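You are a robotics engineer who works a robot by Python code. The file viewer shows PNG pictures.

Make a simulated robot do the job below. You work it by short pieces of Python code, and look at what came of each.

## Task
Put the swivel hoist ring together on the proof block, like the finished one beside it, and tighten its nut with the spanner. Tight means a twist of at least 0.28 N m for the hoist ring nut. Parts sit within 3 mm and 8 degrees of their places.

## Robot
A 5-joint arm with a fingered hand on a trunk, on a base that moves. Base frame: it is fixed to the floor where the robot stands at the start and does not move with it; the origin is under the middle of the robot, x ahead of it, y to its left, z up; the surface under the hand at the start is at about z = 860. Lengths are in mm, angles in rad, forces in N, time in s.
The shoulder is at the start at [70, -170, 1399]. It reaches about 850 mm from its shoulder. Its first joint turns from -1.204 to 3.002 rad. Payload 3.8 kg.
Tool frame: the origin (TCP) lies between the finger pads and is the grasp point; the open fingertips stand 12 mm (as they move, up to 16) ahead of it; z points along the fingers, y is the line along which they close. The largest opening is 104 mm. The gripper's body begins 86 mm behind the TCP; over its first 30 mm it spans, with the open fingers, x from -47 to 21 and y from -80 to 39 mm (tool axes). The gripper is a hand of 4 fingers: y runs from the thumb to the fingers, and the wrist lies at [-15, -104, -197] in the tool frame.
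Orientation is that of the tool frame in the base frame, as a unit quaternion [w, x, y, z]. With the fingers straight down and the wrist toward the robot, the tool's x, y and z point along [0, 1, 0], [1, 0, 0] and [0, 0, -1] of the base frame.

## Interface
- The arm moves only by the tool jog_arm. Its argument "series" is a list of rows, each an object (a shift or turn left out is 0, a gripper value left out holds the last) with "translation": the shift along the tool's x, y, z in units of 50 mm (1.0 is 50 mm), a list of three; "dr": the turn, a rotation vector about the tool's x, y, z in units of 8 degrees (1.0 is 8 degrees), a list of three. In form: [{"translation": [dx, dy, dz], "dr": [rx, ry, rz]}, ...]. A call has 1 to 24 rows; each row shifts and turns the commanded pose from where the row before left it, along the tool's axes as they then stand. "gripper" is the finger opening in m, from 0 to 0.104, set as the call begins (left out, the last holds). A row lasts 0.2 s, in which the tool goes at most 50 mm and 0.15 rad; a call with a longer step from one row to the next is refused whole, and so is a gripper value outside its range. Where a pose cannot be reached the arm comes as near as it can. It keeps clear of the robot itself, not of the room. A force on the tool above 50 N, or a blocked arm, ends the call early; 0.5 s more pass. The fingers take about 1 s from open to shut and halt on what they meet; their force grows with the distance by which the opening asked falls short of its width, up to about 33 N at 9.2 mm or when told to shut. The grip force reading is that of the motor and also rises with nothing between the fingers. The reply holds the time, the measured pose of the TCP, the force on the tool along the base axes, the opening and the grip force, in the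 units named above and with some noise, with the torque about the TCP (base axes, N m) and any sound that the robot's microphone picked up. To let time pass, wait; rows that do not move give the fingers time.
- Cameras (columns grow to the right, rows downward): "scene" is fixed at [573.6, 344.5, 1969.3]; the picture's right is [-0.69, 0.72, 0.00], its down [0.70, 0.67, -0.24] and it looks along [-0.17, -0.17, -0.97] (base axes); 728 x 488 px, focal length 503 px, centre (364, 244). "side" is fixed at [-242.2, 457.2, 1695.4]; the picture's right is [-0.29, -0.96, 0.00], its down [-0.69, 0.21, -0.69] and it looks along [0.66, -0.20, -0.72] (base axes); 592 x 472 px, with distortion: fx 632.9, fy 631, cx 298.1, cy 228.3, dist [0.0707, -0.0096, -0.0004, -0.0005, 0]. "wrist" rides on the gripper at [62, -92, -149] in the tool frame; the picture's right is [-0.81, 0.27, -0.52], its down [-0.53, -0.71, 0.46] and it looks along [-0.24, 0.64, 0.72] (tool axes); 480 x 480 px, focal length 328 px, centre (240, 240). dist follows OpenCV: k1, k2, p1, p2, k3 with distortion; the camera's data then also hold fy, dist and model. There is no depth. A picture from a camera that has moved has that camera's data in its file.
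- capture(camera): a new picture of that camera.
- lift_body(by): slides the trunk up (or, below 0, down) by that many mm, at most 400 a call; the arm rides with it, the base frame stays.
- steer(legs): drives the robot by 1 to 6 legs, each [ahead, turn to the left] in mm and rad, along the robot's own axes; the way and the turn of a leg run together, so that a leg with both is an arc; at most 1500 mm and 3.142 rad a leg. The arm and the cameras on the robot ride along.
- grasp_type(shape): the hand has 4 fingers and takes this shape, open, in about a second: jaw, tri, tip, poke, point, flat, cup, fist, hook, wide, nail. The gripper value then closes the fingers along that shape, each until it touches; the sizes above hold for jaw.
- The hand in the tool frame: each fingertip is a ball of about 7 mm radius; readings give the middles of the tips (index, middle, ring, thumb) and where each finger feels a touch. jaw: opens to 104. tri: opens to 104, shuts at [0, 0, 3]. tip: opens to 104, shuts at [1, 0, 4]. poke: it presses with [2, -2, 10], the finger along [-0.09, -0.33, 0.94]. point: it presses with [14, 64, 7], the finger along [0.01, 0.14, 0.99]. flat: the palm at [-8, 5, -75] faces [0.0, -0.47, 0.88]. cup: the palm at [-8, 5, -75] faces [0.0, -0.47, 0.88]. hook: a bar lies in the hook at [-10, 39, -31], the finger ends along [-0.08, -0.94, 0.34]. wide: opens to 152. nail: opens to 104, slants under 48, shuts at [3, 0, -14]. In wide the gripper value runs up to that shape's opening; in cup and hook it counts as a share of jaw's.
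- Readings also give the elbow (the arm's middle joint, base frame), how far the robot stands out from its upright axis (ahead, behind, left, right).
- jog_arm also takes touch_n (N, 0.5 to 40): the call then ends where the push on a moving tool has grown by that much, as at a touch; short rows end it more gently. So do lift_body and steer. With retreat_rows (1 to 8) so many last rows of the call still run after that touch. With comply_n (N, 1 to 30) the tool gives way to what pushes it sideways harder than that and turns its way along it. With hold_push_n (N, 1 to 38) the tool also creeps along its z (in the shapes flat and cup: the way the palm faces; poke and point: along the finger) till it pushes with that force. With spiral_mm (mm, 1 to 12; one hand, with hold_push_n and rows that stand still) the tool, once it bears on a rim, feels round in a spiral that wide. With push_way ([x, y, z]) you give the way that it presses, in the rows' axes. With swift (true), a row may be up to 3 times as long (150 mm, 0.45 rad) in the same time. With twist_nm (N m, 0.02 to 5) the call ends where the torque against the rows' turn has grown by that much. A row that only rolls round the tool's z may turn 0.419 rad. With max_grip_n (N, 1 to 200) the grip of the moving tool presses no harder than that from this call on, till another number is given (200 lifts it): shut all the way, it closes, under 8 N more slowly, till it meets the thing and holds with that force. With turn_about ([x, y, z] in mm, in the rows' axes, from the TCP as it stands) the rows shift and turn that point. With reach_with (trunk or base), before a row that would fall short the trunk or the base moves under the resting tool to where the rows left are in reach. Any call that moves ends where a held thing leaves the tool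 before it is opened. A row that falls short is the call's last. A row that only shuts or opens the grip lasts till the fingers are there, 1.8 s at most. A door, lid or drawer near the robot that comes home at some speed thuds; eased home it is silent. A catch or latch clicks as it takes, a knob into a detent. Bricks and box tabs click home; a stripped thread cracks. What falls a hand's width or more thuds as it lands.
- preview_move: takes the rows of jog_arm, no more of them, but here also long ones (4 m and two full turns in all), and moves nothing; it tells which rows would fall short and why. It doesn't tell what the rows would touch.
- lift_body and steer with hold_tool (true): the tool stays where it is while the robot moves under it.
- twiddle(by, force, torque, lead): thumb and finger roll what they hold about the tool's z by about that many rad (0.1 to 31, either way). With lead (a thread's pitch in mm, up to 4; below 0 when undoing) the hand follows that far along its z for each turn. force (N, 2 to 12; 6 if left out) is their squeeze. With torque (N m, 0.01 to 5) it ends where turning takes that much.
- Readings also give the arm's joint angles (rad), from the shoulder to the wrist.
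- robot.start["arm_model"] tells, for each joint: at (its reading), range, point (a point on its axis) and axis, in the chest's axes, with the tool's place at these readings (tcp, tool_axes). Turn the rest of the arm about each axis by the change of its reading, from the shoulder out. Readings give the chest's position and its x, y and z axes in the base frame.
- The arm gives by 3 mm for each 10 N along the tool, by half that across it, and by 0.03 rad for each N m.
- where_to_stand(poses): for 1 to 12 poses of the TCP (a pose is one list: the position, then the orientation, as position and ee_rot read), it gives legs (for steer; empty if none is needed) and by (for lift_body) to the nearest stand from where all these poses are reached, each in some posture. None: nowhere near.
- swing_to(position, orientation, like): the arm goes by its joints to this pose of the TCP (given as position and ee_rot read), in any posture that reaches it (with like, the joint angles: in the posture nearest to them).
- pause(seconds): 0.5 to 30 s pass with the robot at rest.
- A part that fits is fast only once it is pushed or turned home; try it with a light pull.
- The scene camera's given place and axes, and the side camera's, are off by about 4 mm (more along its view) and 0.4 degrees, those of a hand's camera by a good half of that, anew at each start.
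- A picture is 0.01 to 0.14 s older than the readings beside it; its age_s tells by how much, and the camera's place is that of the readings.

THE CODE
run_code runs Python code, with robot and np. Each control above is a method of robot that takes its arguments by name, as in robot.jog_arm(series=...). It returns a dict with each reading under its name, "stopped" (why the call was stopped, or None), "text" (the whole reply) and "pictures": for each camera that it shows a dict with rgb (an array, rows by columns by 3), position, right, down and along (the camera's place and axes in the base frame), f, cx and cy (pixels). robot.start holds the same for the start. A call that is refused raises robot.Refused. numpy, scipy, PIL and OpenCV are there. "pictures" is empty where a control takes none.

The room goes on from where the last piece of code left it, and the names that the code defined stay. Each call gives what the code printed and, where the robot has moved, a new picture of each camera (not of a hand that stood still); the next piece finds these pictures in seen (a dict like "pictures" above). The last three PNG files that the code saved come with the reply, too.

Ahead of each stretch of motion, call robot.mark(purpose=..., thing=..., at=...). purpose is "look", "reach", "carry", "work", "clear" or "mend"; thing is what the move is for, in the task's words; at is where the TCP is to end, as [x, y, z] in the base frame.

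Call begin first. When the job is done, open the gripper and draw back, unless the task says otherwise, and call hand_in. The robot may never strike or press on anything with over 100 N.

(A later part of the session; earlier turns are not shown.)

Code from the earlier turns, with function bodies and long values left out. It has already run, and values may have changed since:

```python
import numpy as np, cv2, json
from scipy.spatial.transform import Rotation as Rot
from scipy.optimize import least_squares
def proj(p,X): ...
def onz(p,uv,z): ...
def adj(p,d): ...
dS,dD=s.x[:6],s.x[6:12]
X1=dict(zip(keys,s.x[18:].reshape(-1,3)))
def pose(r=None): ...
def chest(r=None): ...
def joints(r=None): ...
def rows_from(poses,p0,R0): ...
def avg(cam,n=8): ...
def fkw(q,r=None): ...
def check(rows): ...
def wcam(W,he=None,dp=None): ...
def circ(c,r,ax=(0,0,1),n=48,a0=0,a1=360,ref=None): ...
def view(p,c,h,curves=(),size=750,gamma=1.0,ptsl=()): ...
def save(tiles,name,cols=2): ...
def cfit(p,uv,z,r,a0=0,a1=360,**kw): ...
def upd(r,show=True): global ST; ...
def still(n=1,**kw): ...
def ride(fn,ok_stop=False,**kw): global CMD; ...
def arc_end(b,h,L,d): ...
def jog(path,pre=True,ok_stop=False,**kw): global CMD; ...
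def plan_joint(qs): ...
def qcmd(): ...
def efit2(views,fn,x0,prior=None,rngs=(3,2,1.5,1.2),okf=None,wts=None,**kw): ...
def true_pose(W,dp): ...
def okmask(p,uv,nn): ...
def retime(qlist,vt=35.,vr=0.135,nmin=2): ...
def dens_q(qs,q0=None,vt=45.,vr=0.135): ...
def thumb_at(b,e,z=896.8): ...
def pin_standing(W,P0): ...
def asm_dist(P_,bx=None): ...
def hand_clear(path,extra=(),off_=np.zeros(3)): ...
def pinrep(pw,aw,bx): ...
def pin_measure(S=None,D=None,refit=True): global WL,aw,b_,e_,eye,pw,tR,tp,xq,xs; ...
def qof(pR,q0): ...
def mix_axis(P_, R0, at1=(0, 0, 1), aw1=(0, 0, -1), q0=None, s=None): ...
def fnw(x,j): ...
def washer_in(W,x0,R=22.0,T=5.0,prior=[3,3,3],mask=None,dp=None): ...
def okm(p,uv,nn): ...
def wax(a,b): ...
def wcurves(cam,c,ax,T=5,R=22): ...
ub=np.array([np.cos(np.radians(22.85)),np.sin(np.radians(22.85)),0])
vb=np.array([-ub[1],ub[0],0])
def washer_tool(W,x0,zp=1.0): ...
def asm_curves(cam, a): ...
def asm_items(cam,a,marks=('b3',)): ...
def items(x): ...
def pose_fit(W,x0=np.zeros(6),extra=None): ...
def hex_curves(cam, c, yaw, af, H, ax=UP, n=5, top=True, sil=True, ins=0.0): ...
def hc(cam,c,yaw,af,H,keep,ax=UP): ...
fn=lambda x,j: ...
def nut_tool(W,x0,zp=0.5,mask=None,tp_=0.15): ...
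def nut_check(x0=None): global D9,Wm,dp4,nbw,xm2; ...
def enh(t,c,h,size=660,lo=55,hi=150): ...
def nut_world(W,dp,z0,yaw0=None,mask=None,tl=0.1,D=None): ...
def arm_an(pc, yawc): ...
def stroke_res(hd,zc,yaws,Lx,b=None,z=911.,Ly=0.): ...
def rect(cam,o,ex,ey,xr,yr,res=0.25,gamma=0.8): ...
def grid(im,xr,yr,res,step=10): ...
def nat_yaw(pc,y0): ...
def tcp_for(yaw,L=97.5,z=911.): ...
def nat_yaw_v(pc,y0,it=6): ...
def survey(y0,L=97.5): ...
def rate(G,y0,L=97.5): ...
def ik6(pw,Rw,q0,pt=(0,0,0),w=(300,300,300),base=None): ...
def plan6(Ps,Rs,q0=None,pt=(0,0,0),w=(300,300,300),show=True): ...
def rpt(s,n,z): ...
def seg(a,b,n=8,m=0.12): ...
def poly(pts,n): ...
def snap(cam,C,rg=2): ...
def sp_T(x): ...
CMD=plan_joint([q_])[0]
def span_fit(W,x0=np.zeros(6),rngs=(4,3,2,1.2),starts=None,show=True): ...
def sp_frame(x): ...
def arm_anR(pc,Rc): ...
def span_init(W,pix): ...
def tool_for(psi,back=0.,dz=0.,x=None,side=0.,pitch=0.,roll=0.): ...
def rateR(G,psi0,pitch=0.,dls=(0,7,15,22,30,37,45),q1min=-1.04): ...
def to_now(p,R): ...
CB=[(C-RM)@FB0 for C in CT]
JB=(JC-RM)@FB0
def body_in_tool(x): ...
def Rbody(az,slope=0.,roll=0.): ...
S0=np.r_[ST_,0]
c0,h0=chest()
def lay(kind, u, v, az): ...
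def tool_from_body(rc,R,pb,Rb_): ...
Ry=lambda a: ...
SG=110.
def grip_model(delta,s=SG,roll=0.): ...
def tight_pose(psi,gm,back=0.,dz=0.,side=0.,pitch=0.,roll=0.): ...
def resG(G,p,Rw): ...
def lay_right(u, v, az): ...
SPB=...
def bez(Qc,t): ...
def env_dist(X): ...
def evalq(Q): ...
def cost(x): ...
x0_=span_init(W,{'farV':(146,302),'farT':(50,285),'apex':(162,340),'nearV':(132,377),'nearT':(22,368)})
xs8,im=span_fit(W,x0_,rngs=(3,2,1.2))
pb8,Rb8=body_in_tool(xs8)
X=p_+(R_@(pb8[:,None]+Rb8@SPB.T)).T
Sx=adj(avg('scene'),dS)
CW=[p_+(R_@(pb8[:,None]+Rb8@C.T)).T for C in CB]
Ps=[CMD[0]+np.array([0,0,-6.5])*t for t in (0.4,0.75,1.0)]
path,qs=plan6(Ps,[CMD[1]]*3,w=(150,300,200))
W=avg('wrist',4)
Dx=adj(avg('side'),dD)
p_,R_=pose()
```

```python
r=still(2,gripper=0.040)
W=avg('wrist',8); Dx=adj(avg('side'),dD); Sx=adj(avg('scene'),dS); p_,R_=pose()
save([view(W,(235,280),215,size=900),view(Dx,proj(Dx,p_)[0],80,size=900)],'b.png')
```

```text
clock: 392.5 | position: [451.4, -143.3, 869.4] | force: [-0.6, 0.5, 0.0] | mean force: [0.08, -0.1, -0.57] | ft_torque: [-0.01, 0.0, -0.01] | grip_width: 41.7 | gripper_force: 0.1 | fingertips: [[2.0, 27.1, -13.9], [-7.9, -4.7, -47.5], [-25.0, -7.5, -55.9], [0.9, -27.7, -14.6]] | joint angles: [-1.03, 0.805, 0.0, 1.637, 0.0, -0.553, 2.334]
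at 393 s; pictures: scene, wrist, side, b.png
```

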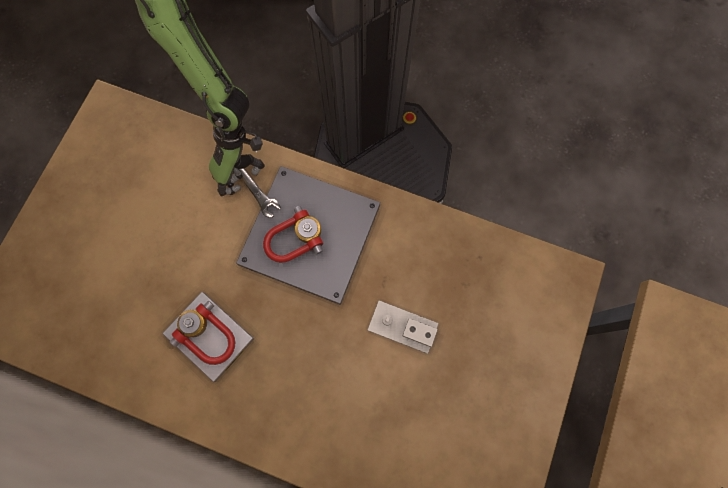

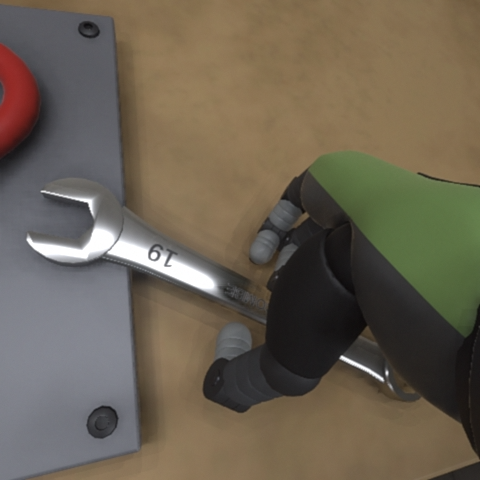

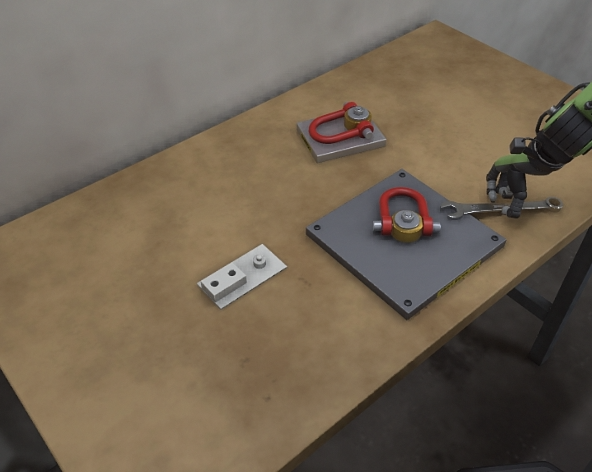

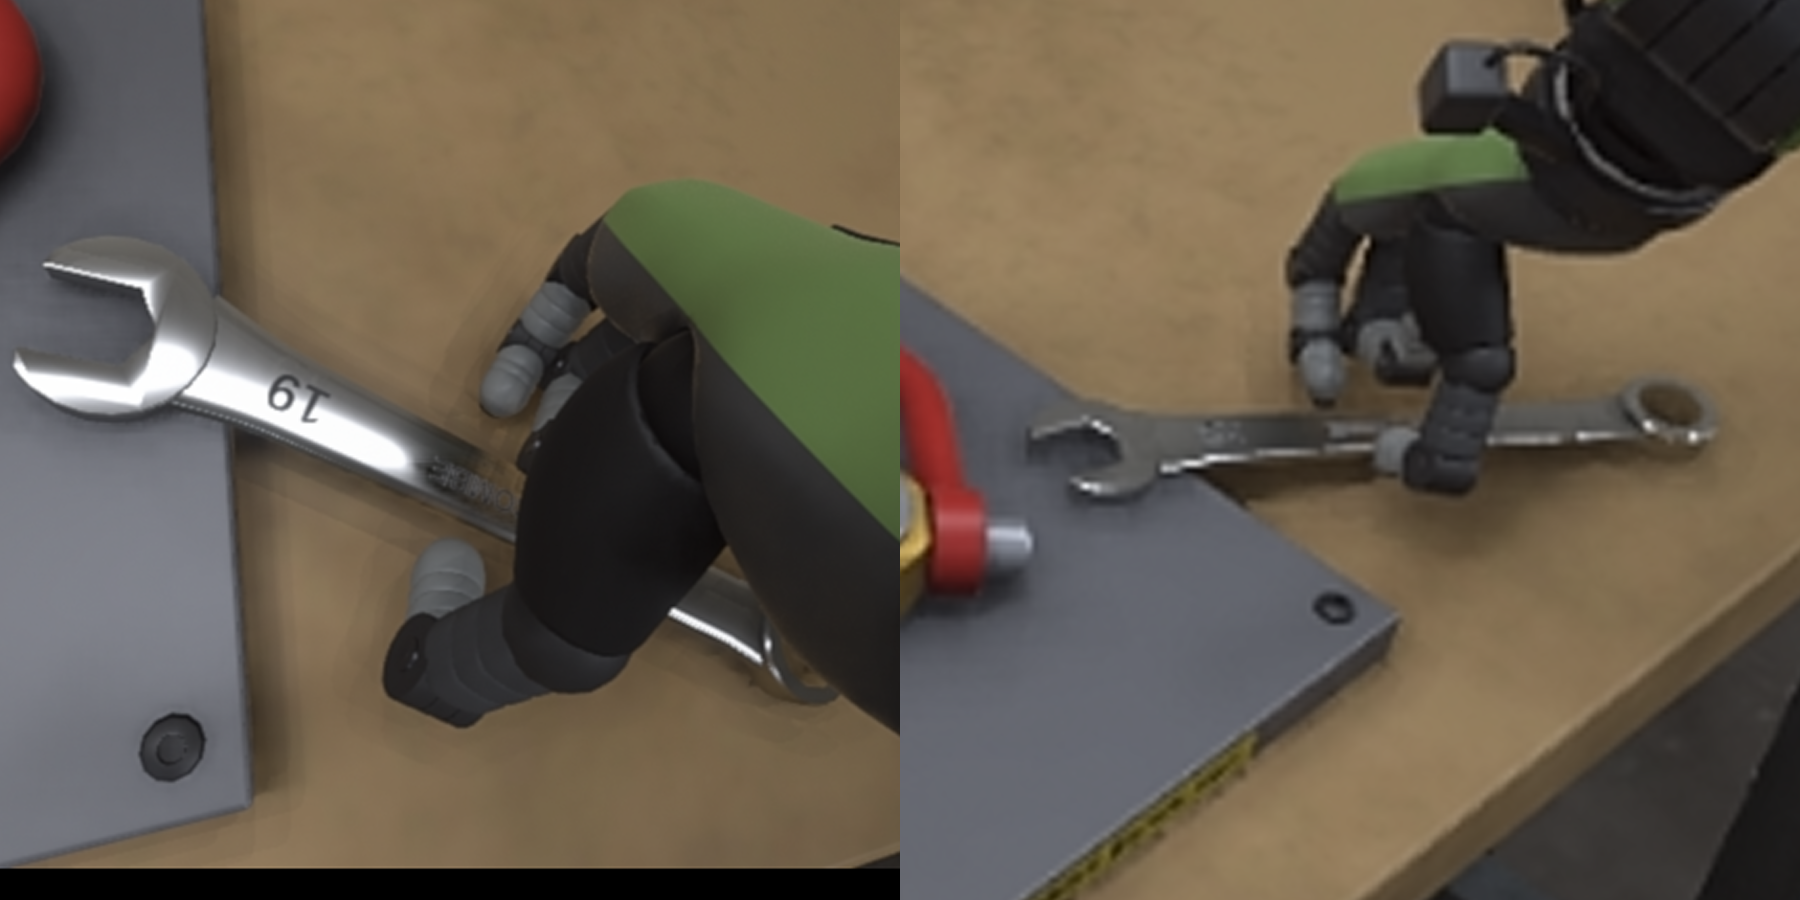

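```python
x0_=span_init(W,{'farV':(144,288),'farT':(44,263),'apex':(158,325),'nearV':(127,364),'nearT':(14,350)})
xs9,im=span_fit(W,x0_,rngs=(3,2,1.2))
p_,R_=pose(); pb9,Rb9=body_in_tool(xs9); print('wrist: ring',p_+R_@pb9,'jaw',p_+R_@(pb9+Rb9@JB),np.degrees(Rot.from_matrix(R_@Rb9).as_euler('ZYX')))
# side: ring top centre
cpx=proj(Dx,p_)[0]; px=lambda a:cpx+(np.array(a)-450)*160/900
print('ring from side',onz(Dx,px((1667-900,403)),872.5))
def bodycurves(rc,R): return [rc+C@R.T for C in CB]
rc9=onz(Dx,px((1667-900,403)),872.5); jw=p_+R_@(pb9+Rb9@JB); az9=np.arctan2(*(jw-rc9)[[1,0]]); jw=rc9+200.2*np.array([np.cos(az9),np.sin(az9),0])
uv9=[(jw-S0)@ub,(jw-S0)@vb,az9]; print(uv9[:2],np.degrees(az9)); rcN,RN=lay_right(*uv9); print(rcN,np.degrees(Rot.from_matrix(RN).as_euler('ZYX')))
CW=bodycurves(rcN,RN); save([view(Sx,proj(Sx,p_)[0],60,CW,size=900),view(Dx,proj(Dx,p_)[0],80,CW,size=900),im,view(wcam(W),(235,280),215,CW,size=900)],'b.png')
```

```text
init [-0.98  0.12  1.5 ] [-10.39  -6.04  -5.37] 1.8750587601799964
spanner shift [-1.47 -0.5   1.44] roll,pitch,yaw [-8.14 -4.86 -5.75] rms 0.44 jaw centre [ 92.58 -11.27  -1.59] ring [-106.4     6.17  -25.5 ]
wrist: ring [ 440.62 -251.52  864.98] jaw [460.64 -53.37 892.37] [84.23 -7.83  7.77]
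ring from side [ 437.68 -250.56  872.5 ]
[np.float64(-19.51926263419808), np.float64(-99.96738443445129)] 83.35947143309983
[ 437.68 -250.56  866.8 ] [83.36 -5.23  2.96]
at 393 s; pictures: b.png
```

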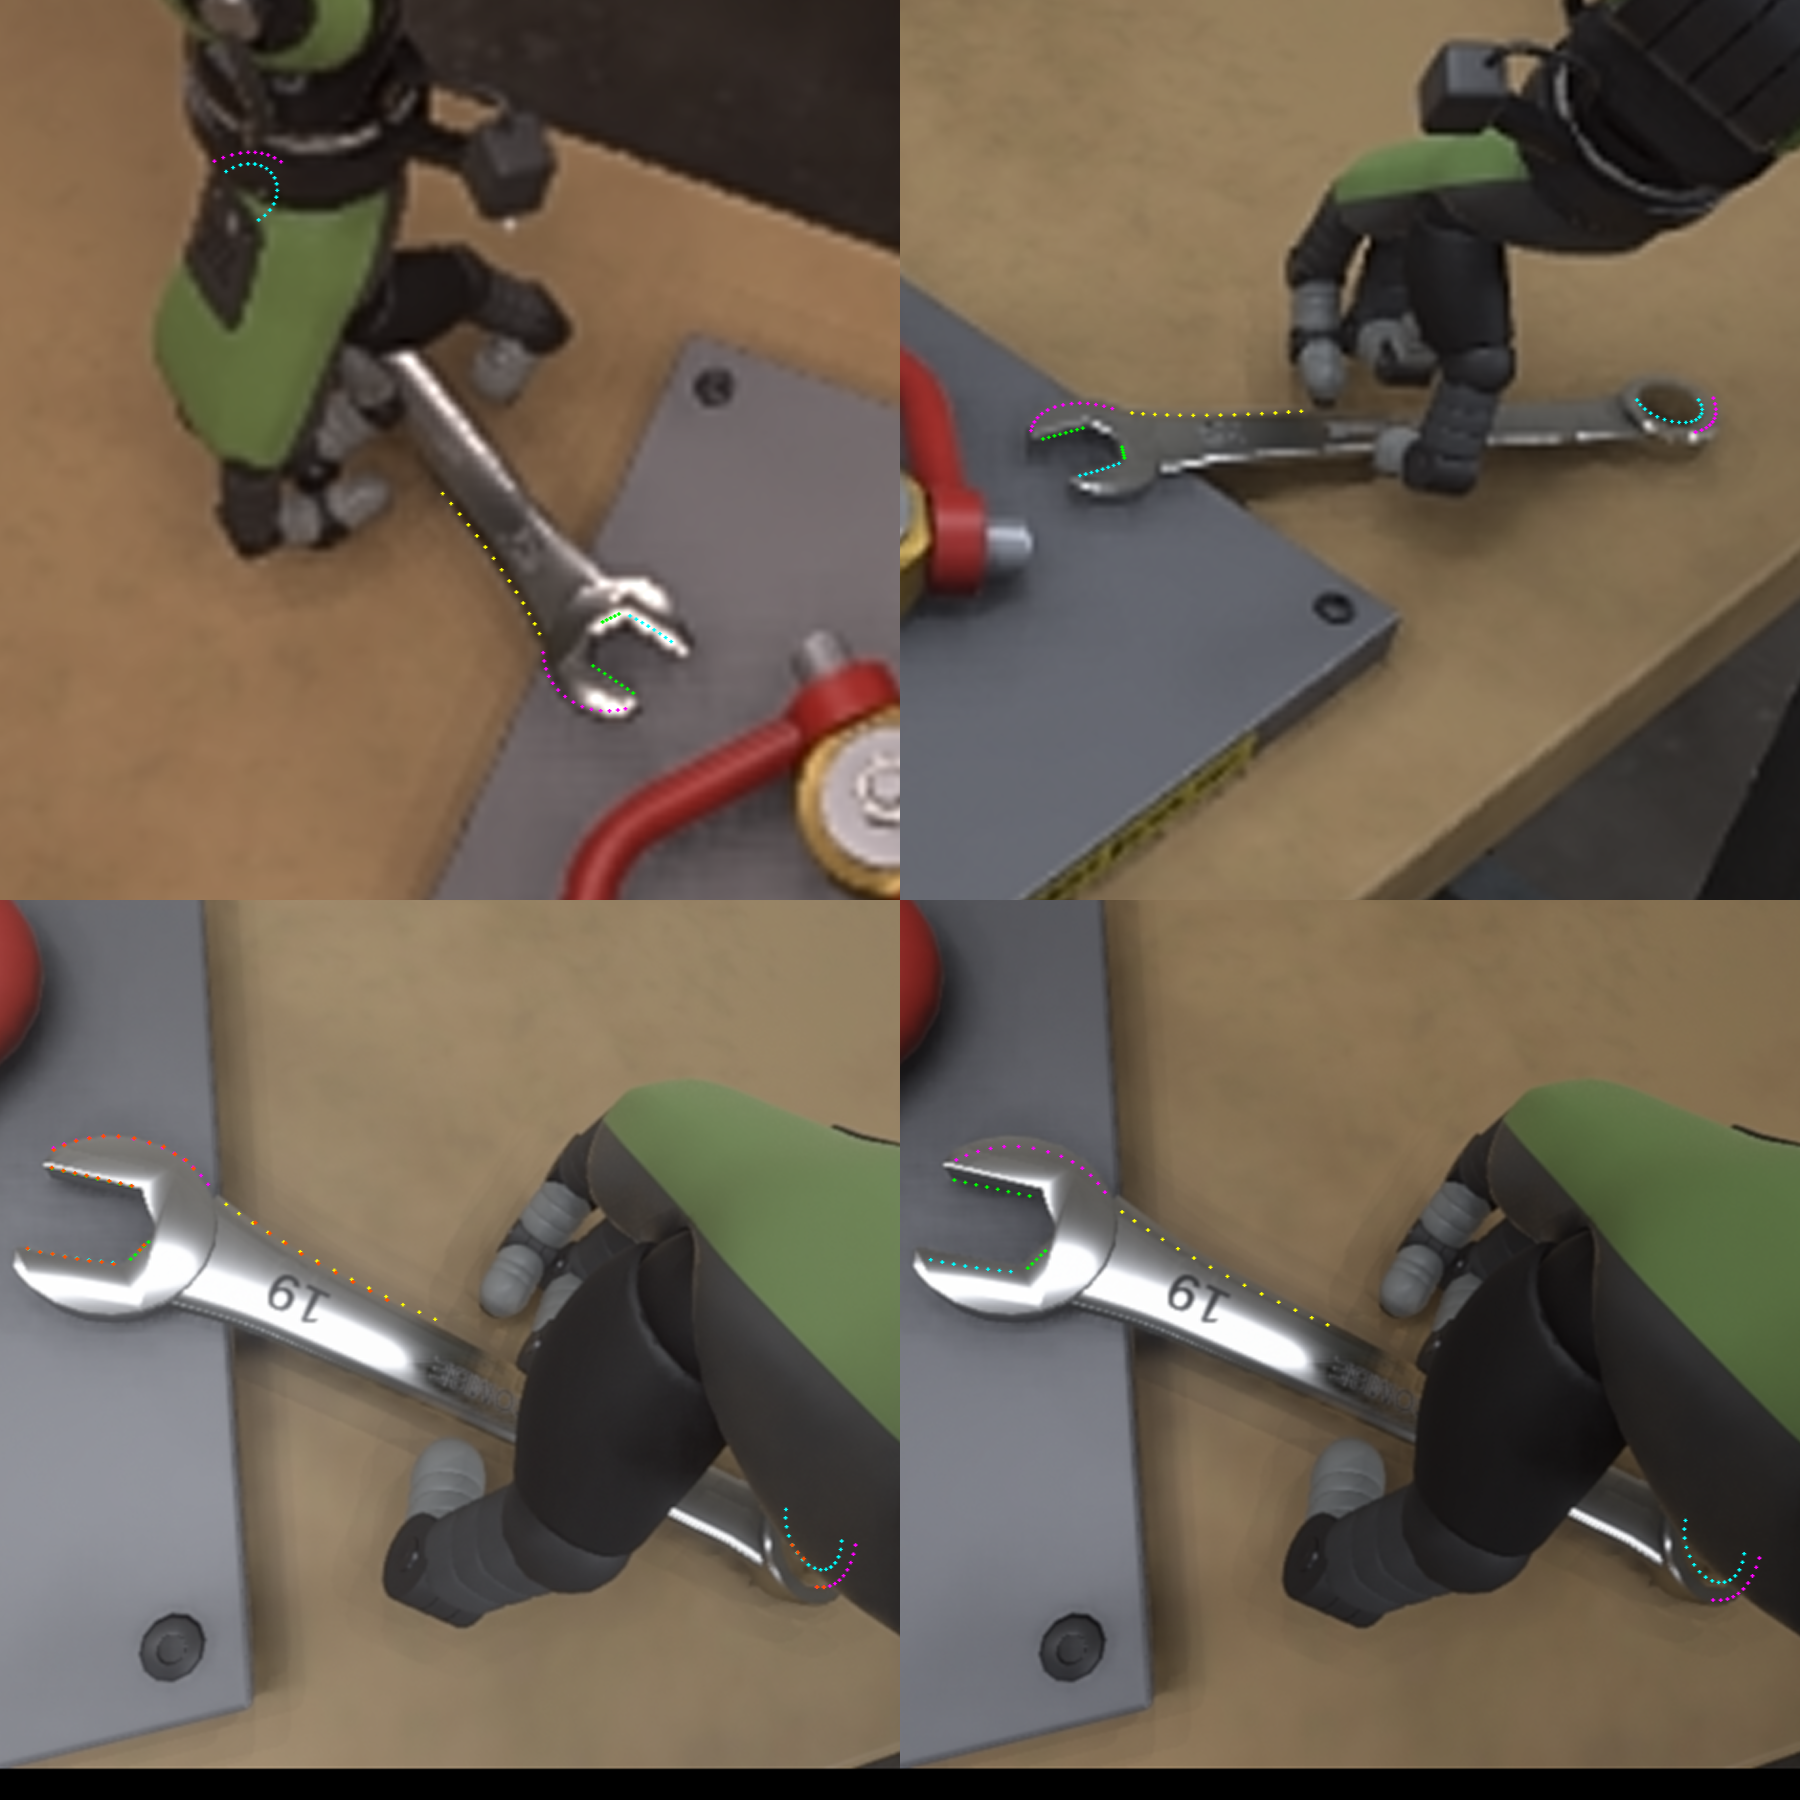

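```python
def allres(L,d,zt,zg,delta,psi0=125):
    b,h=arc_end(c0,h0,L,d); gm=grip_model(delta); Gt=np.array([[*b,h,zt]]); Gg=np.array([[*b,h,zg]])
    O=[resG(Gt,*tight_pose(np.radians(psi0-dl),gm))[0] for dl in (0,12,25,37,50)]+[resG(Gt,*tight_pose(np.radians(psi0),gm,back=32))[0]]
    O.append(resG(Gg,*tool_from_body(rcN,RN,*gm))[0]); return np.array(O),b,h
for delta in (-2,0,2,3.5):
    f=lambda x:np.r_[allres(x[0],x[1]/100,x[2],x[2],np.radians(delta))[0][:,3]*[1,1,1,.8,.5,1,0.7]]
    s=least_squares(f,[-130,20,1465],bounds=([-300,-50,1300],[100,80,1484])); O,b,h=allres(s.x[0],s.x[1]/100,s.x[2],s.x[2],np.radians(delta))
    print(delta,s.x.round(1),b.round(0),np.degrees(h).round(1),'res',O[:,3].round(1),'q1',O[:,0].round(2),'q3',O[:,2].round(2))
```

```text
-2 [-137.6   20.2 1484. ] [ -33. -268.] 90.4 res [ 0.4  0.2 -0.1 -0.1  0.6  0.5 -2. ] q1 [-0.66 -0.6  -0.52 -0.43 -0.33 -0.76 -0.8 ] q3 [1.72 1.76 1.78 1.77 1.73 1.71 1.68]
0 [-150.    22.1 1484. ] [ -33. -281.] 91.4 res [ 0.6  0.4  0.  -0.2  0.3  0.4 -2.8] q1 [-0.67 -0.61 -0.52 -0.43 -0.32 -0.76 -0.8 ] q3 [1.71 1.75 1.77 1.76 1.72 1.69 1.68]
2 [-164.8   24.3 1484. ] [ -32. -296.] 92.7 res [ 0.8  0.6  0.2 -0.2 -0.   0.4 -3.4] q1 [-0.67 -0.61 -0.52 -0.43 -0.32 -0.77 -0.8 ] q3 [1.69 1.74 1.76 1.75 1.71 1.67 1.67]
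3.5 [-177.5   26.3 1484. ] [ -31. -308.] 93.8 res [ 0.9  0.7  0.3 -0.2 -0.2  0.3 -3.9] q1 [-0.67 -0.61 -0.52 -0.43 -0.31 -0.77 -0.79] q3 [1.68 1.73 1.75 1.75 1.7  1.66 1.66]
at 393 s; pictures: none, as the robot has not moved
```

```python
for delta in (-1,0,1.5):
    f=lambda x:np.r_[allres(x[0],x[1]/100,x[2],x[3],np.radians(delta))[0][:,3]*[1,1,1,.8,.5,1,1],0.01*(x[2]-x[3])]
    s=least_squares(f,[-130,20,1465,1450],bounds=([-300,-50,1300,1300],[100,80,1478,1484])); O,b,h=allres(s.x[0],s.x[1]/100,s.x[2],s.x[3],np.radians(delta))
    print(delta,s.x.round(1),b.round(0),np.degrees(h).round(1),'res',O[:,3].round(1),'q1',O[:,0].round(2),'q3',O[:,2].round(2))
    if delta==0: XS=s.x.copy(); bN,hN=b,h
gm=grip_model(0.); pG,RG=tool_from_body(rcN,RN,*gm); print('grip tcp',pG)
baseN=(np.r_[bN,c0[2]],hN)
for dz in (30,45,60):
    q,e,d=ik6(pG+[0,0,dz],RG,np.array([-0.8,0.9,1.7,-0.8,2.2]),base=baseN); print(dz,q.round(2),e.round(1),'at present stand',fkw(q)[0].round(0))
print(qcmd())
```

```text
-1 [-127.7   18.9 1478.  1442.9] [ -33. -259.] 89.6 res [ 0.1  0.2 -0.1 -0.2  0.3 -0.1 -0. ] q1 [-0.7  -0.64 -0.55 -0.46 -0.36 -0.8  -0.94] q3 [1.76 1.8  1.82 1.81 1.78 1.74 1.85]
0 [-133.7   19.9 1478.  1437.4] [ -33. -265.] 90.2 res [ 0.2  0.2 -0.  -0.2  0.1 -0.2 -0. ] q1 [-0.71 -0.65 -0.56 -0.47 -0.36 -0.81 -0.96] q3 [1.75 1.8  1.82 1.81 1.78 1.73 1.87]
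1.5 [-143.9   21.4 1478.  1429.2] [ -33. -275.] 91.1 res [ 0.3  0.3  0.1 -0.3 -0.1 -0.3 -0.1] q1 [-0.71 -0.65 -0.56 -0.47 -0.36 -0.81 -0.99] q3 [1.74 1.79 1.81 1.81 1.77 1.72 1.89]
grip tcp [ 452.77 -142.32  879.98]
30 [-0.93  0.85  1.83 -1.1   2.36] [ 0.4 -0.3  0.2] at present stand [ 481. -108.  910.]
45 [-0.98  0.9   1.89 -1.13  2.43] [-0.2  0.2 -0.1] at present stand [ 481. -108.  925.]
60 [-1.04  0.96  1.94 -1.15  2.51] [-0.6  0.7 -0.4] at present stand [ 481. -108.  940.]
[-1.02  0.8   1.61 -0.52  2.33]
at 393 s; pictures: none, as the robot has not moved
```

```python
qP,e,d=ik6(pG+[0,0,42],RG,np.array([-0.8,0.9,1.7,-0.8,2.2]),base=baseN); pP,RP=fkw(qP)
CMD=(np.array([454.48,-142.54,863.0]),CMD[1]); q0=qcmd()
q1_,e1,_=ik6(CMD[0]+[2,2,28],CMD[1],q0,w=(60,100,200)); print(q1_,e1)
Q=retime([q0,q1_,qP],vt=16.,vr=0.075); path=plan_joint(Q)
tips=np.array([[2,27,-13.9],[0.9,-27.7,-14.6]])
for (p,R),q in zip(path,Q):
    T=p+[-3,0,6]+tips@R.T; print(p.round(0),q.round(2),((T-rcN)@RN).round(0).tolist())
print(check(rows_from(path,*CMD)))
```

```text
[-1.11  0.9   1.7  -0.54  2.44] [ 0.91 -0.4   0.07]
[ 458. -141.  874.] [-1.04  0.83  1.64 -0.55  2.35] [[110.0, -33.0, 10.0], [112.0, 20.0, 24.0]]
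[ 462. -134.  885.] [-1.05  0.86  1.7  -0.64  2.39] [[118.0, -37.0, 22.0], [121.0, 17.0, 34.0]]
[ 468. -125.  895.] [-1.04  0.88  1.76 -0.78  2.41] [[128.0, -41.0, 33.0], [133.0, 13.0, 42.0]]
[ 474. -118.  905.] [-1.02  0.89  1.81 -0.91  2.42] [[136.0, -44.0, 44.0], [143.0, 10.0, 49.0]]
[ 478. -112.  914.] [-0.99  0.89  1.85 -1.03  2.42] [[143.0, -46.0, 55.0], [151.0, 8.0, 57.0]]
[ 481. -108.  922.] [-0.97  0.89  1.88 -1.12  2.41] [[148.0, -48.0, 63.0], [157.0, 6.0, 63.0]]
True
at 393 s; pictures: scene, wrist, side
```

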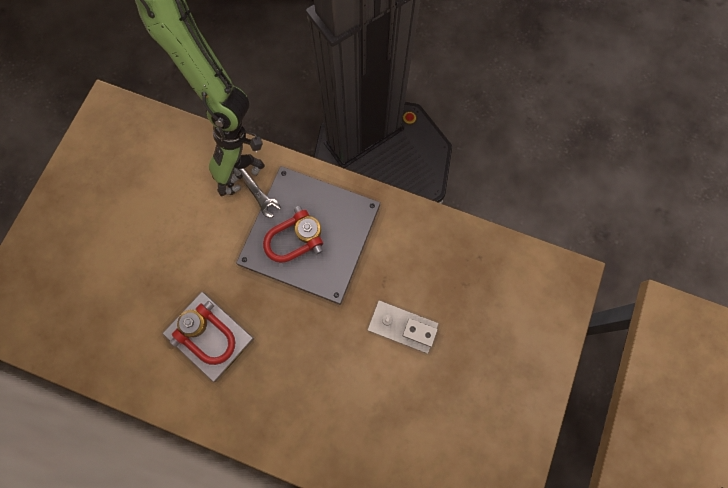

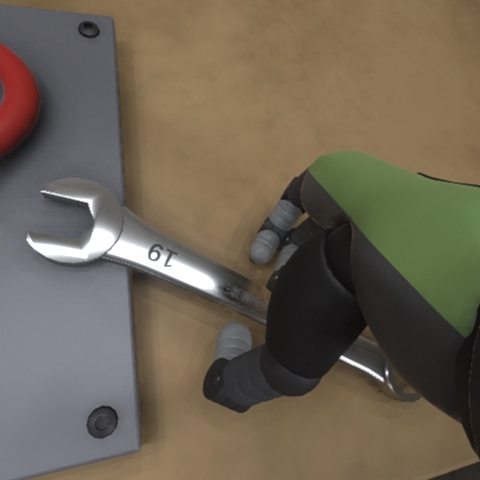

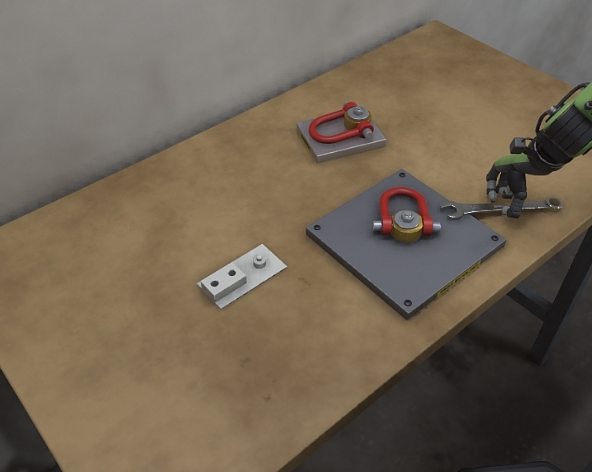

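```python
robot.mark(purpose='mend',thing='spanner',at=[float(v) for v in pG])
jog(path)
ride(robot.steer,legs=[[float(XS[0]),float(XS[1]/100)]])
upd(robot.grasp_type(shape='tri'))
W=avg('wrist',8); Dx=adj(avg('side'),dD); Sx=adj(avg('scene'),dS); p_,R_=pose()
CW=bodycurves(rcN,RN); save([view(wcam(W),(240,240),240,CW,size=960),view(Dx,proj(Dx,pG)[0],80,CW,size=960)],'b.png')
```

```text
clock: 394.3 | position: [475.4, -108.0, 927.0] | force: [-0.6, -0.5, 1.1] | ft_torque: [0.0, 0.0, -0.01] | grip_width: 41.2 | gripper_force: 0.1 | fingertips: [[2.0, 27.1, -13.9], [-7.9, -4.7, -47.5], [-25.0, -7.5, -55.9], [0.9, -27.7, -14.6]] | joint angles: [-0.972, 0.892, 0.0, 1.908, 0.0, -1.166, 2.417]
   cmd [ 480.86 -108.08  922.28] fk [ 477.35 -107.29  927.67] yaw -17.9
clock: 396.1 | position: [450.0, -142.7, 927.3] | force: [0.1, 0.7, 1.0] | ft_torque: [0.06, -0.01, 0.0] | grip_width: 41.2 | gripper_force: 0.1 | fingertips: [[2.0, 27.1, -13.9], [-7.9, -4.7, -47.5], [-25.0, -7.5, -55.9], [0.9, -27.7, -14.6]] | joint angles: [-0.976, 0.895, 0.0, 1.909, 0.0, -1.164, 2.421]
   chest [ -32.6 -264.4 1477.3] heading 90.07 cmd [ 453.12 -143.08  922.38] fk [ 449.76 -143.68  928.13]
clock: 396.9 | position: [450.0, -141.9, 927.9] | force: [-0.4, 0.0, -0.3] | ft_torque: [0.0, -0.01, -0.01] | grip_width: 96.9 | gripper_force: 0.0 | fingertips: [[8.4, 57.1, 2.8], [-8.6, 54.7, 4.4], [-25.0, -7.5, -55.9], [1.1, -57.6, 1.7]] | joint angles: [-0.976, 0.895, 0.0, 1.909, 0.0, -1.162, 2.421]
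at 398 s; pictures: scene, wrist, side, b.png
```

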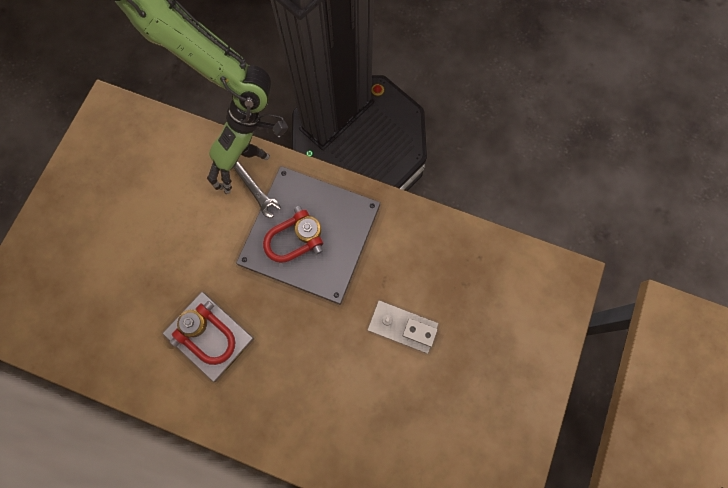

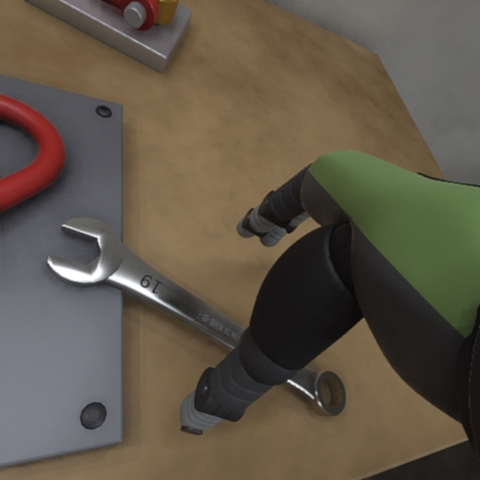

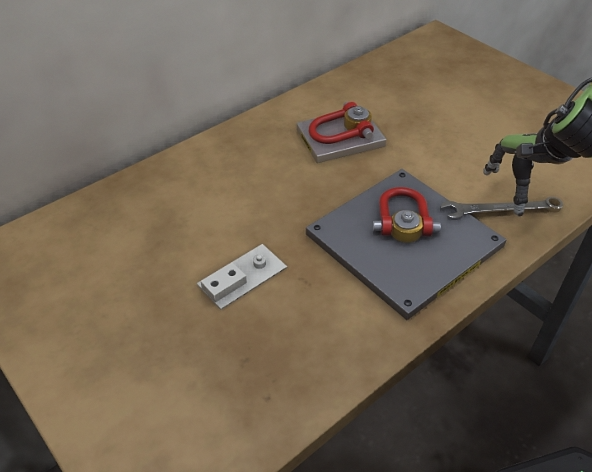

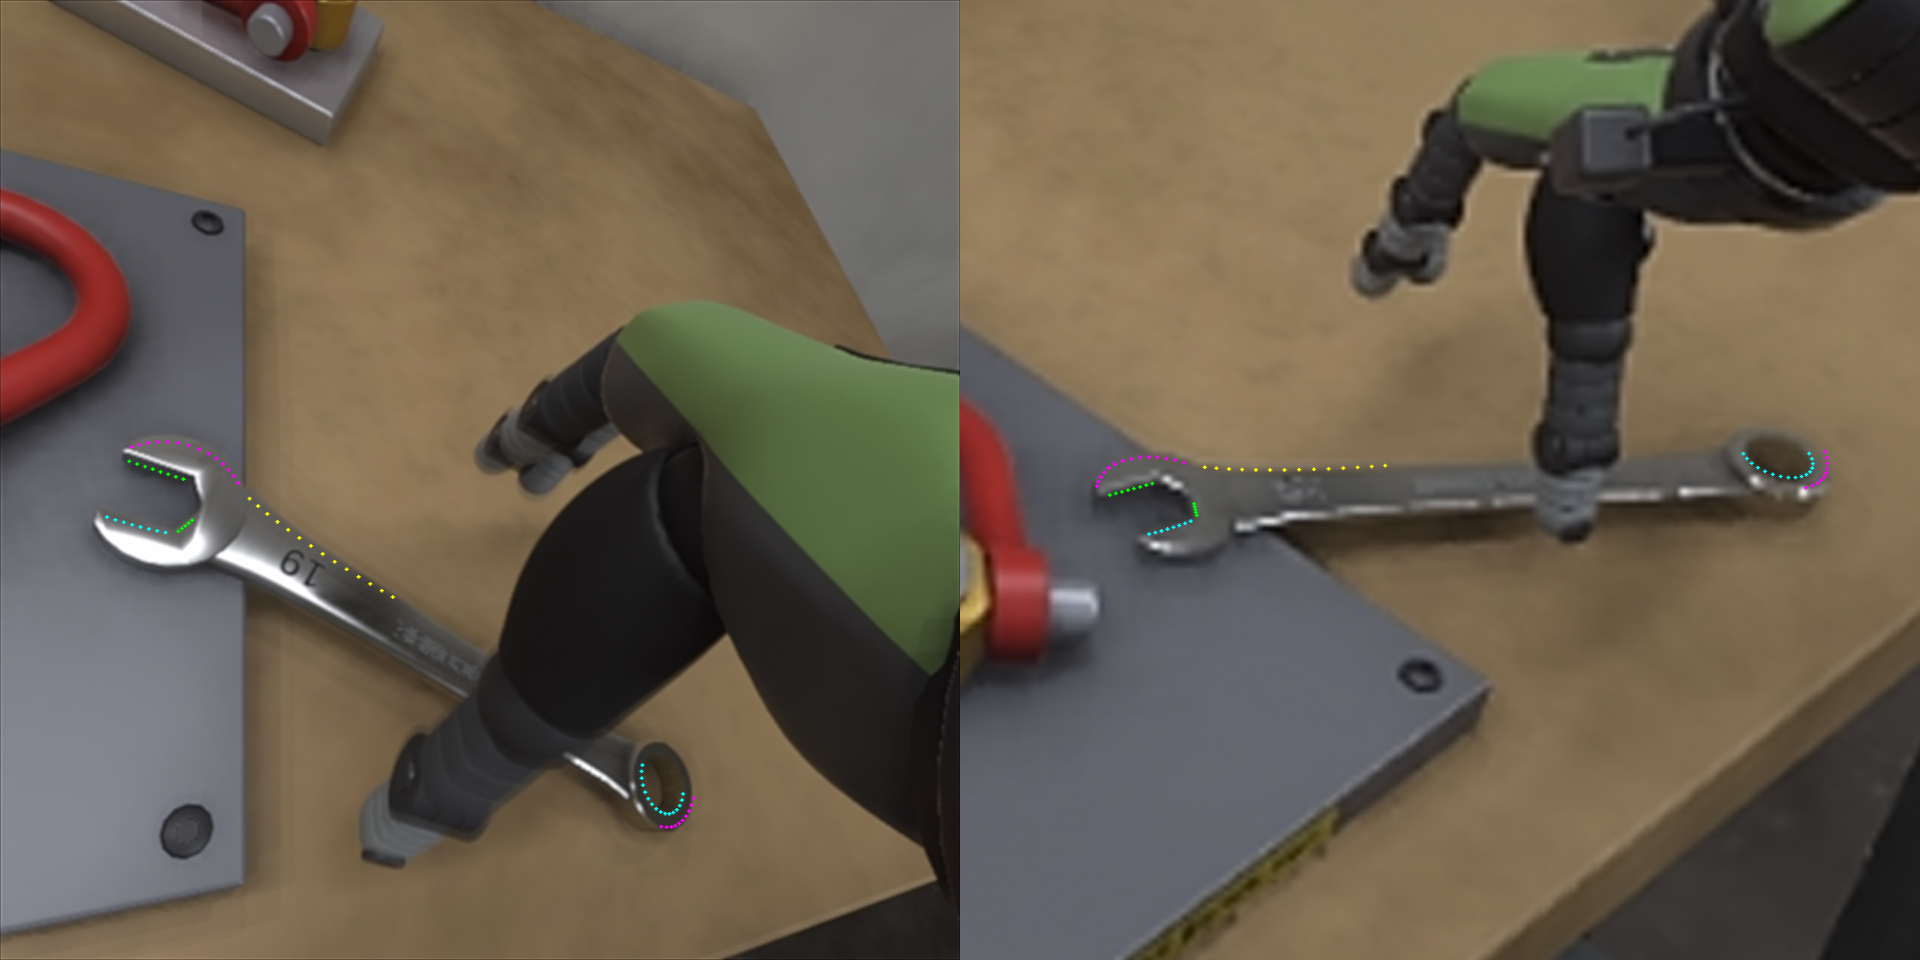

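```python
WA=W; pA_,RA_=pose(); cA_=chest()[0]; qA_=joints()
ride(robot.lift_body,by=-40.)
WB=avg('wrist',8); Dx=adj(avg('side'),dD); Sx=adj(avg('scene'),dS); p_,R_=pose()
save([view(wcam(WB),(240,280),220,CW,size=960),view(Dx,proj(Dx,pG)[0],80,CW,size=960)],'b.png')
```

```text
clock: 401.4 | position: [449.8, -141.0, 887.7] | force: [0.4, -0.2, -0.2] | ft_torque: [-0.02, 0.01, 0.01] | grip_width: 96.5 | gripper_force: 0.2 | fingertips: [[7.4, 54.7, 3.8], [-9.1, 59.4, 4.1], [-25.0, -7.5, -55.9], [0.0, -58.7, 2.4]] | joint angles: [-0.969, 0.887, 0.0, 1.901, 0.0, -1.159, 2.41]
   chest [ -31.6 -262.2 1439.8] heading 90.10 cmd [ 454.63 -143.63  885.48] fk [ 450.51 -141.18  888.39]
at 403 s; pictures: scene, wrist, side, b.png
```

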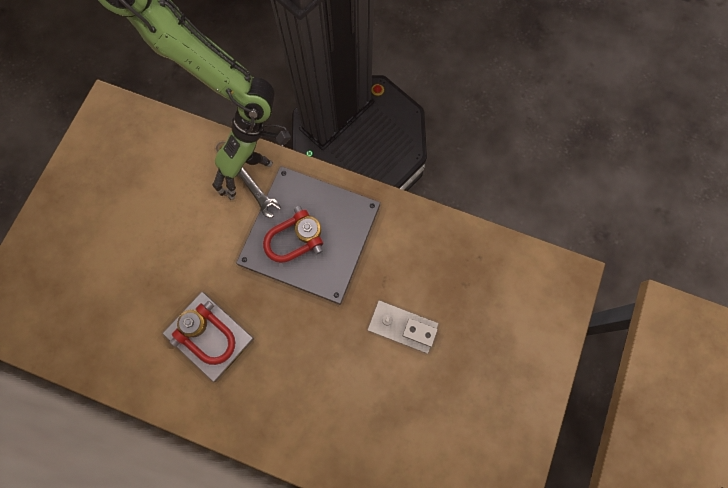

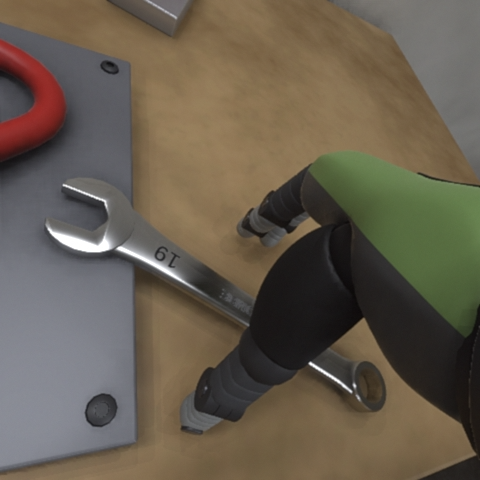

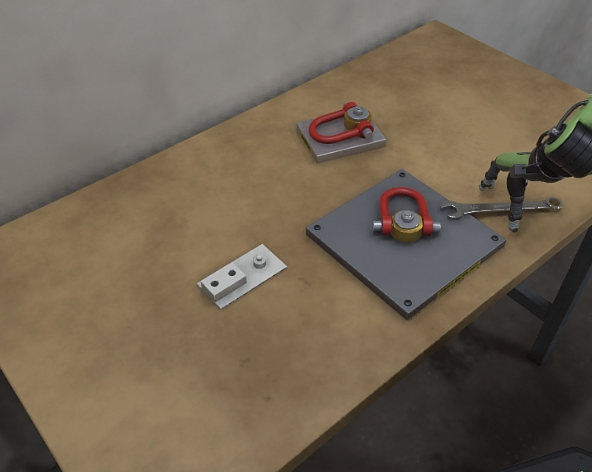

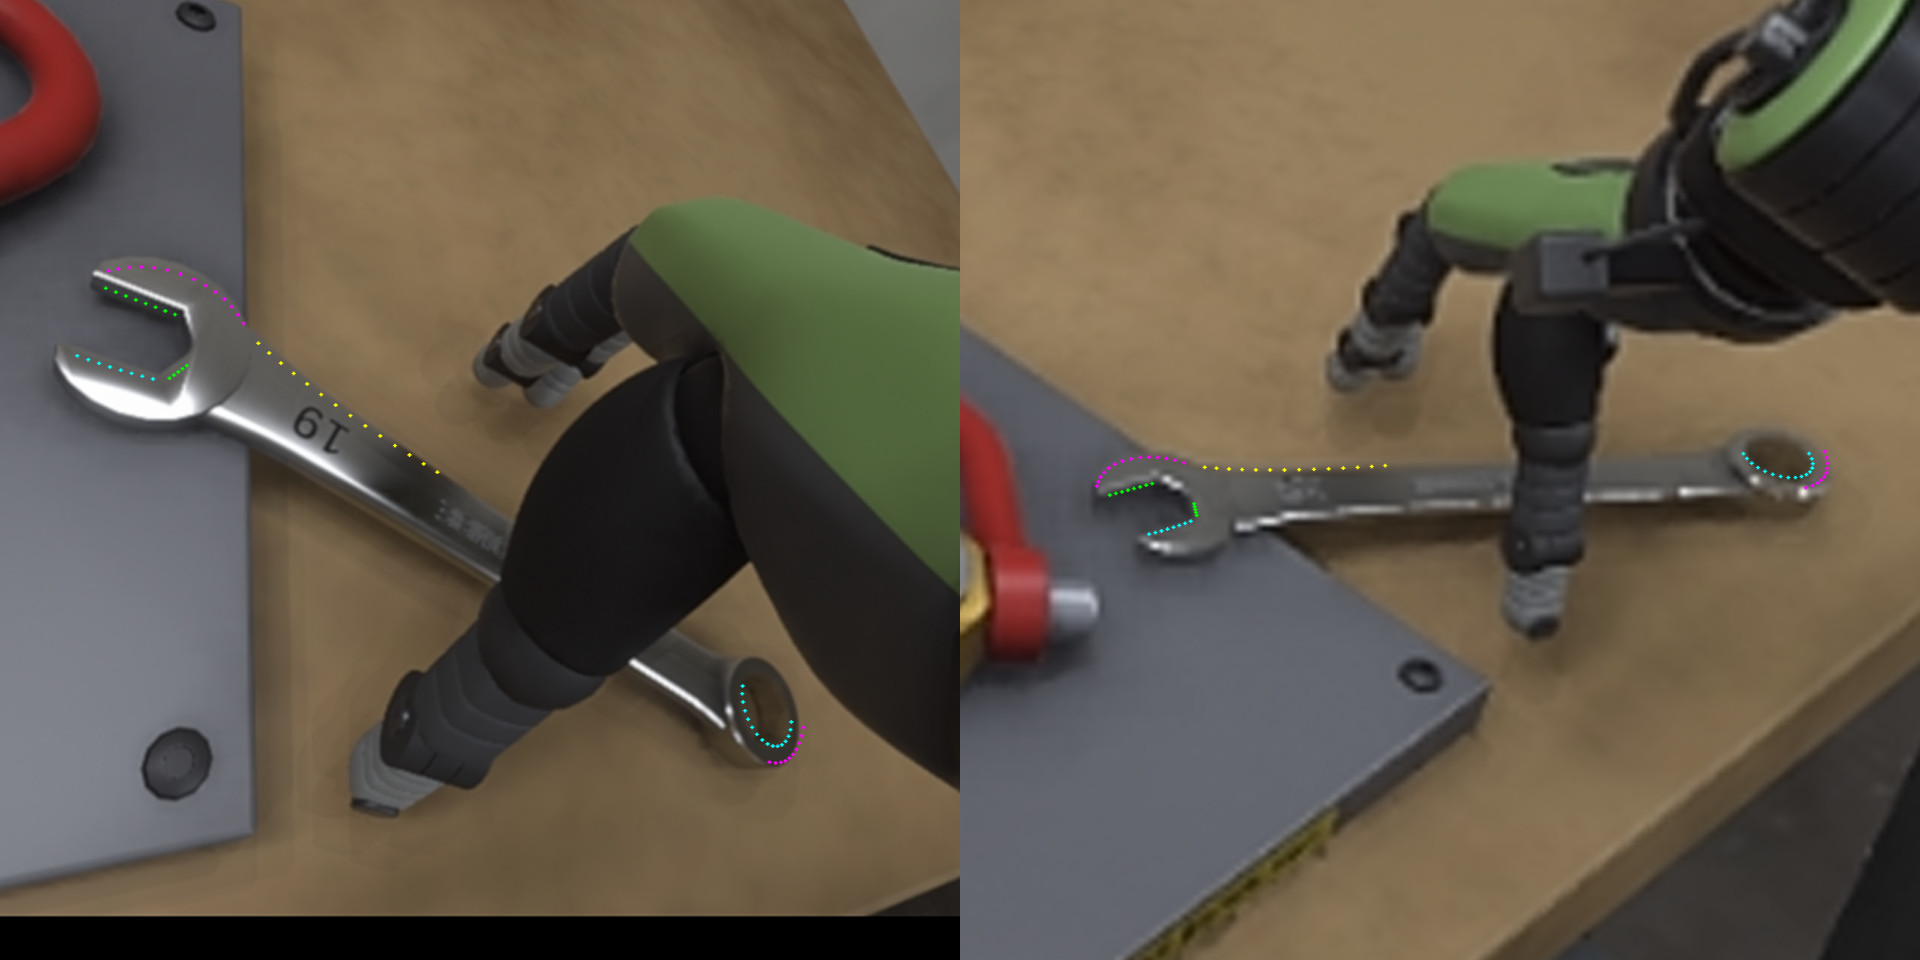

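```python
print({k:np.round(v,1).tolist() for k,v in X1.items()})
for k in X1: print(k,proj(wcam(WB),X1[k]).round(1),proj(wcam(WA),X1[k]).round(1))
```

```text
{'b1': [381.6, -95.7, 879.6], 'b2': [296.3, 106.8, 879.6], 'b3': [498.7, 192.3, 879.6], 'b4': [584.0, -10.2, 879.6], 'c1': [373.1, -113.5, 879.5], 'c2': [278.2, 114.0, 877.8], 'c3': [505.9, 210.6, 878.4], 'c4': [601.9, -16.7, 880.6], 'studtop': [440.1, 48.2, 927.5], 'studbase': [440.1, 48.2, 879.5], 'nut': [606.0, -176.7, 869.7], 'washer': [460.5, 309.8, 879.4], 'ring': [483.2, 579.1, 883.3], 'bushtop': [248.6, 534.2, 887.8], 'bushfl': [247.9, 533.3, 861.6], 'pinA': [438.7, 361.8, 904.2], 'pinB': [424.8, 394.1, 904.5], 'spring': [407.7, 465.6, 871.4], 'tray1': [441.2, 266.1, 861.9], 'tray2': [505.3, 293.0, 862.7], 'tray3': [451.3, 421.5, 860.9], 'tray4': [386.6, 394.0, 860.9], 'eye1': [309.2, 401.5, 876.1], 'eye2': [273.2, 461.4, 876.7], 'jaw1': [290.8, 644.8, 865.1], 'jaw2': [307.9, 661.2, 864.5], 'm_top': [753.9, 18.7, 927.0], 'm_c1': [698.7, -24.2, 877.7], 'm_c2': [689.0, 128.6, 879.4], 'm_c3': [807.2, 134.8, 877.4], 'm_pin1': [698.1, 15.1, 896.9], 'bush2': [236.7, 396.5, 889.4]}
b1 [[102.5 411.8]] [[ 91.6 416.6]]
b2 [[-2041.9   750.1]] [[-1074.4   603.8]]
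b3 [[-466.9  -99.1]] [[-367.3    4.3]]
b4 [[110.4  69.9]] [[102.8 113.2]]
c1 [[135.2 445.7]] [[118.3 444.3]]
c2 [[-3186.6  1132.5]] [[-1394.2   745.3]]
c3 [[-501.2 -128.7]] [[-395.1  -19.7]]
c4 [[129.2  61.9]] [[119.9 104.3]]
studtop [[-263.1   57.5]] [[-189.3  148.5]]
studbase [[-177.1  161. ]] [[-135.4  212.7]]
nut [[298.4 166.9]] [[274.8 192.4]]
washer [[-1368.5  -389.9]] [[-964.1 -154.9]]
ring [[-8764.2 -3859.2]] [[-3523.6 -1309.2]]
bushtop [[2181.5  500.8]] [[3134.9  533. ]]
bushfl [[2669.2  511.7]] [[4274.1  561.9]]
pinA [[-3740.3 -1322.3]] [[-1940.5  -488.9]]
pinB [[-7676.6 -2704.1]] [[-2826.6  -735.5]]
spring [[-10574.4  -3198.7]] [[-3513.7  -786.2]]
tray1 [[-1048.9  -158.4]] [[-769.9   -7.6]]
tray2 [[-764.8 -224.5]] [[-596.8  -88.5]]
tray3 [[-2457.3  -750.5]] [[-1584.6  -338.7]]
tray4 [[-5075.1 -1089.3]] [[-2426.7  -302.8]]
eye1 [[6102.8 1078.5]] [[-42500.1  -4116.4]]
eye2 [[3095.1  588.2]] [[6155.8  746.8]]
jaw1 [[2825.5  780.9]] [[4395.2  980.1]]
jaw2 [[3056.1  895.7]] [[4966.1 1192.5]]
m_top [[167.9 -86.4]] [[156.  -34.9]]
m_c1 [[177.2  20.7]] [[165.2  59.5]]
m_c2 [[ -3.4 -87.8]] [[  2.3 -30.5]]
m_c3 [[  64.5 -112.8]] [[ 63.2 -63.9]]
m_pin1 [[141.2 -27.4]] [[131.7  19.5]]
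bush2 [[2343.9  322.1]] [[3908.7  248.4]]
at 403 s; pictures: none, as the robot has not moved
```

```python
bh=np.median([0]); tiles=[]; DP={}
for nm,Wv in (('A',WA),('B',WB)):
    c=wcam(Wv); O=[]
    for k in ('b1','b4'):
        u,x,e=cfit(c,proj(c,X1[k])[0],X1[k][2],8.0,rngs=(4,3,2,1.2)); O.append((k,u)); print(nm,k,u.round(2),x.round(2),round(e,2))
        tiles.append(view(c,u,25,[circ([x[0],x[1],879.6],x[2])],size=450,gamma=0.7))
    def f(dp):
        cc_=wcam(Wv,dp=dp); return np.r_[np.ravel([(proj(cc_,X1[k])[0]-u)/0.3 for k,u in O]),dp/[2.5,2.5,2.5,.002,.002,.002]]
    s=least_squares(f,np.zeros(6),x_scale=[1,1,1,.001,.001,.001]); DP[nm]=s.x; print(nm,'dp',s.x[:3].round(2),(s.x[3:]*1000).round(1),'cost %.2f'%s.cost,'true tcp',true_pose(Wv,s.x)[0])
save(tiles,'a.png',4)
cams=[wcam(WA,dp=DP['A']),wcam(WB,dp=DP['B'])]
for c in cams: c['mask']=np.zeros((480,480),np.uint8)
def fnb(x,j):
    R=Rbody(x[3],x[4],x[5]); return [x[:3]+(C*x[6])@R.T for C in CB]
x0=np.r_[rcN,Rot.from_matrix(RN).as_euler('ZYX'),1.]
xb,e,E=efit2(cams,fnb,x0,prior=[3,3,1,.03,.01,.03,.01],okf=okmask,rngs=(3,2,1.5,1.0),minr=1.5); print(xb[:3],np.degrees(xb[3:6]),xb[6],e)
RN2=Rbody(*xb[3:6]); print('grip point',xb[:3]+RN2@[SG,0,0],'was',rcN+RN@[SG,0,0])
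save([view(c,(220,290),200,fnb(xb,0),size=1000,ptsl=Ej) for c,Ej in zip(cams,E)],'b.png')
```

```text
A b1 [ 93.58 415.49] [382.28 -96.44   6.26] 0.12
A b4 [103.98 111.56] [586.24 -10.18   6.39] 0.24
A dp [-0.58  0.58 -1.59] [-0.1  0.1 -0.3] cost 0.27 true tcp [ 449.42 -141.32  926.31]
B b1 [101.47 409.81] [382.19 -95.05   6.25] 0.13
B b4 [109.95  67.79] [585.79  -9.13   6.45] 0.3
B dp [-0.49 -0.74 -0.94] [-0.1  0.1  0.3] cost 0.16 true tcp [ 449.31 -141.74  886.76]
[ 435.47 -248.52  867.69] [82.5  -5.16  0.41] 0.9940222606537463 0.3191243826221692
grip point [ 449.78 -139.9   877.59] was [ 450.35 -141.75  876.82]
at 403 s; pictures: a.png, b.png
```

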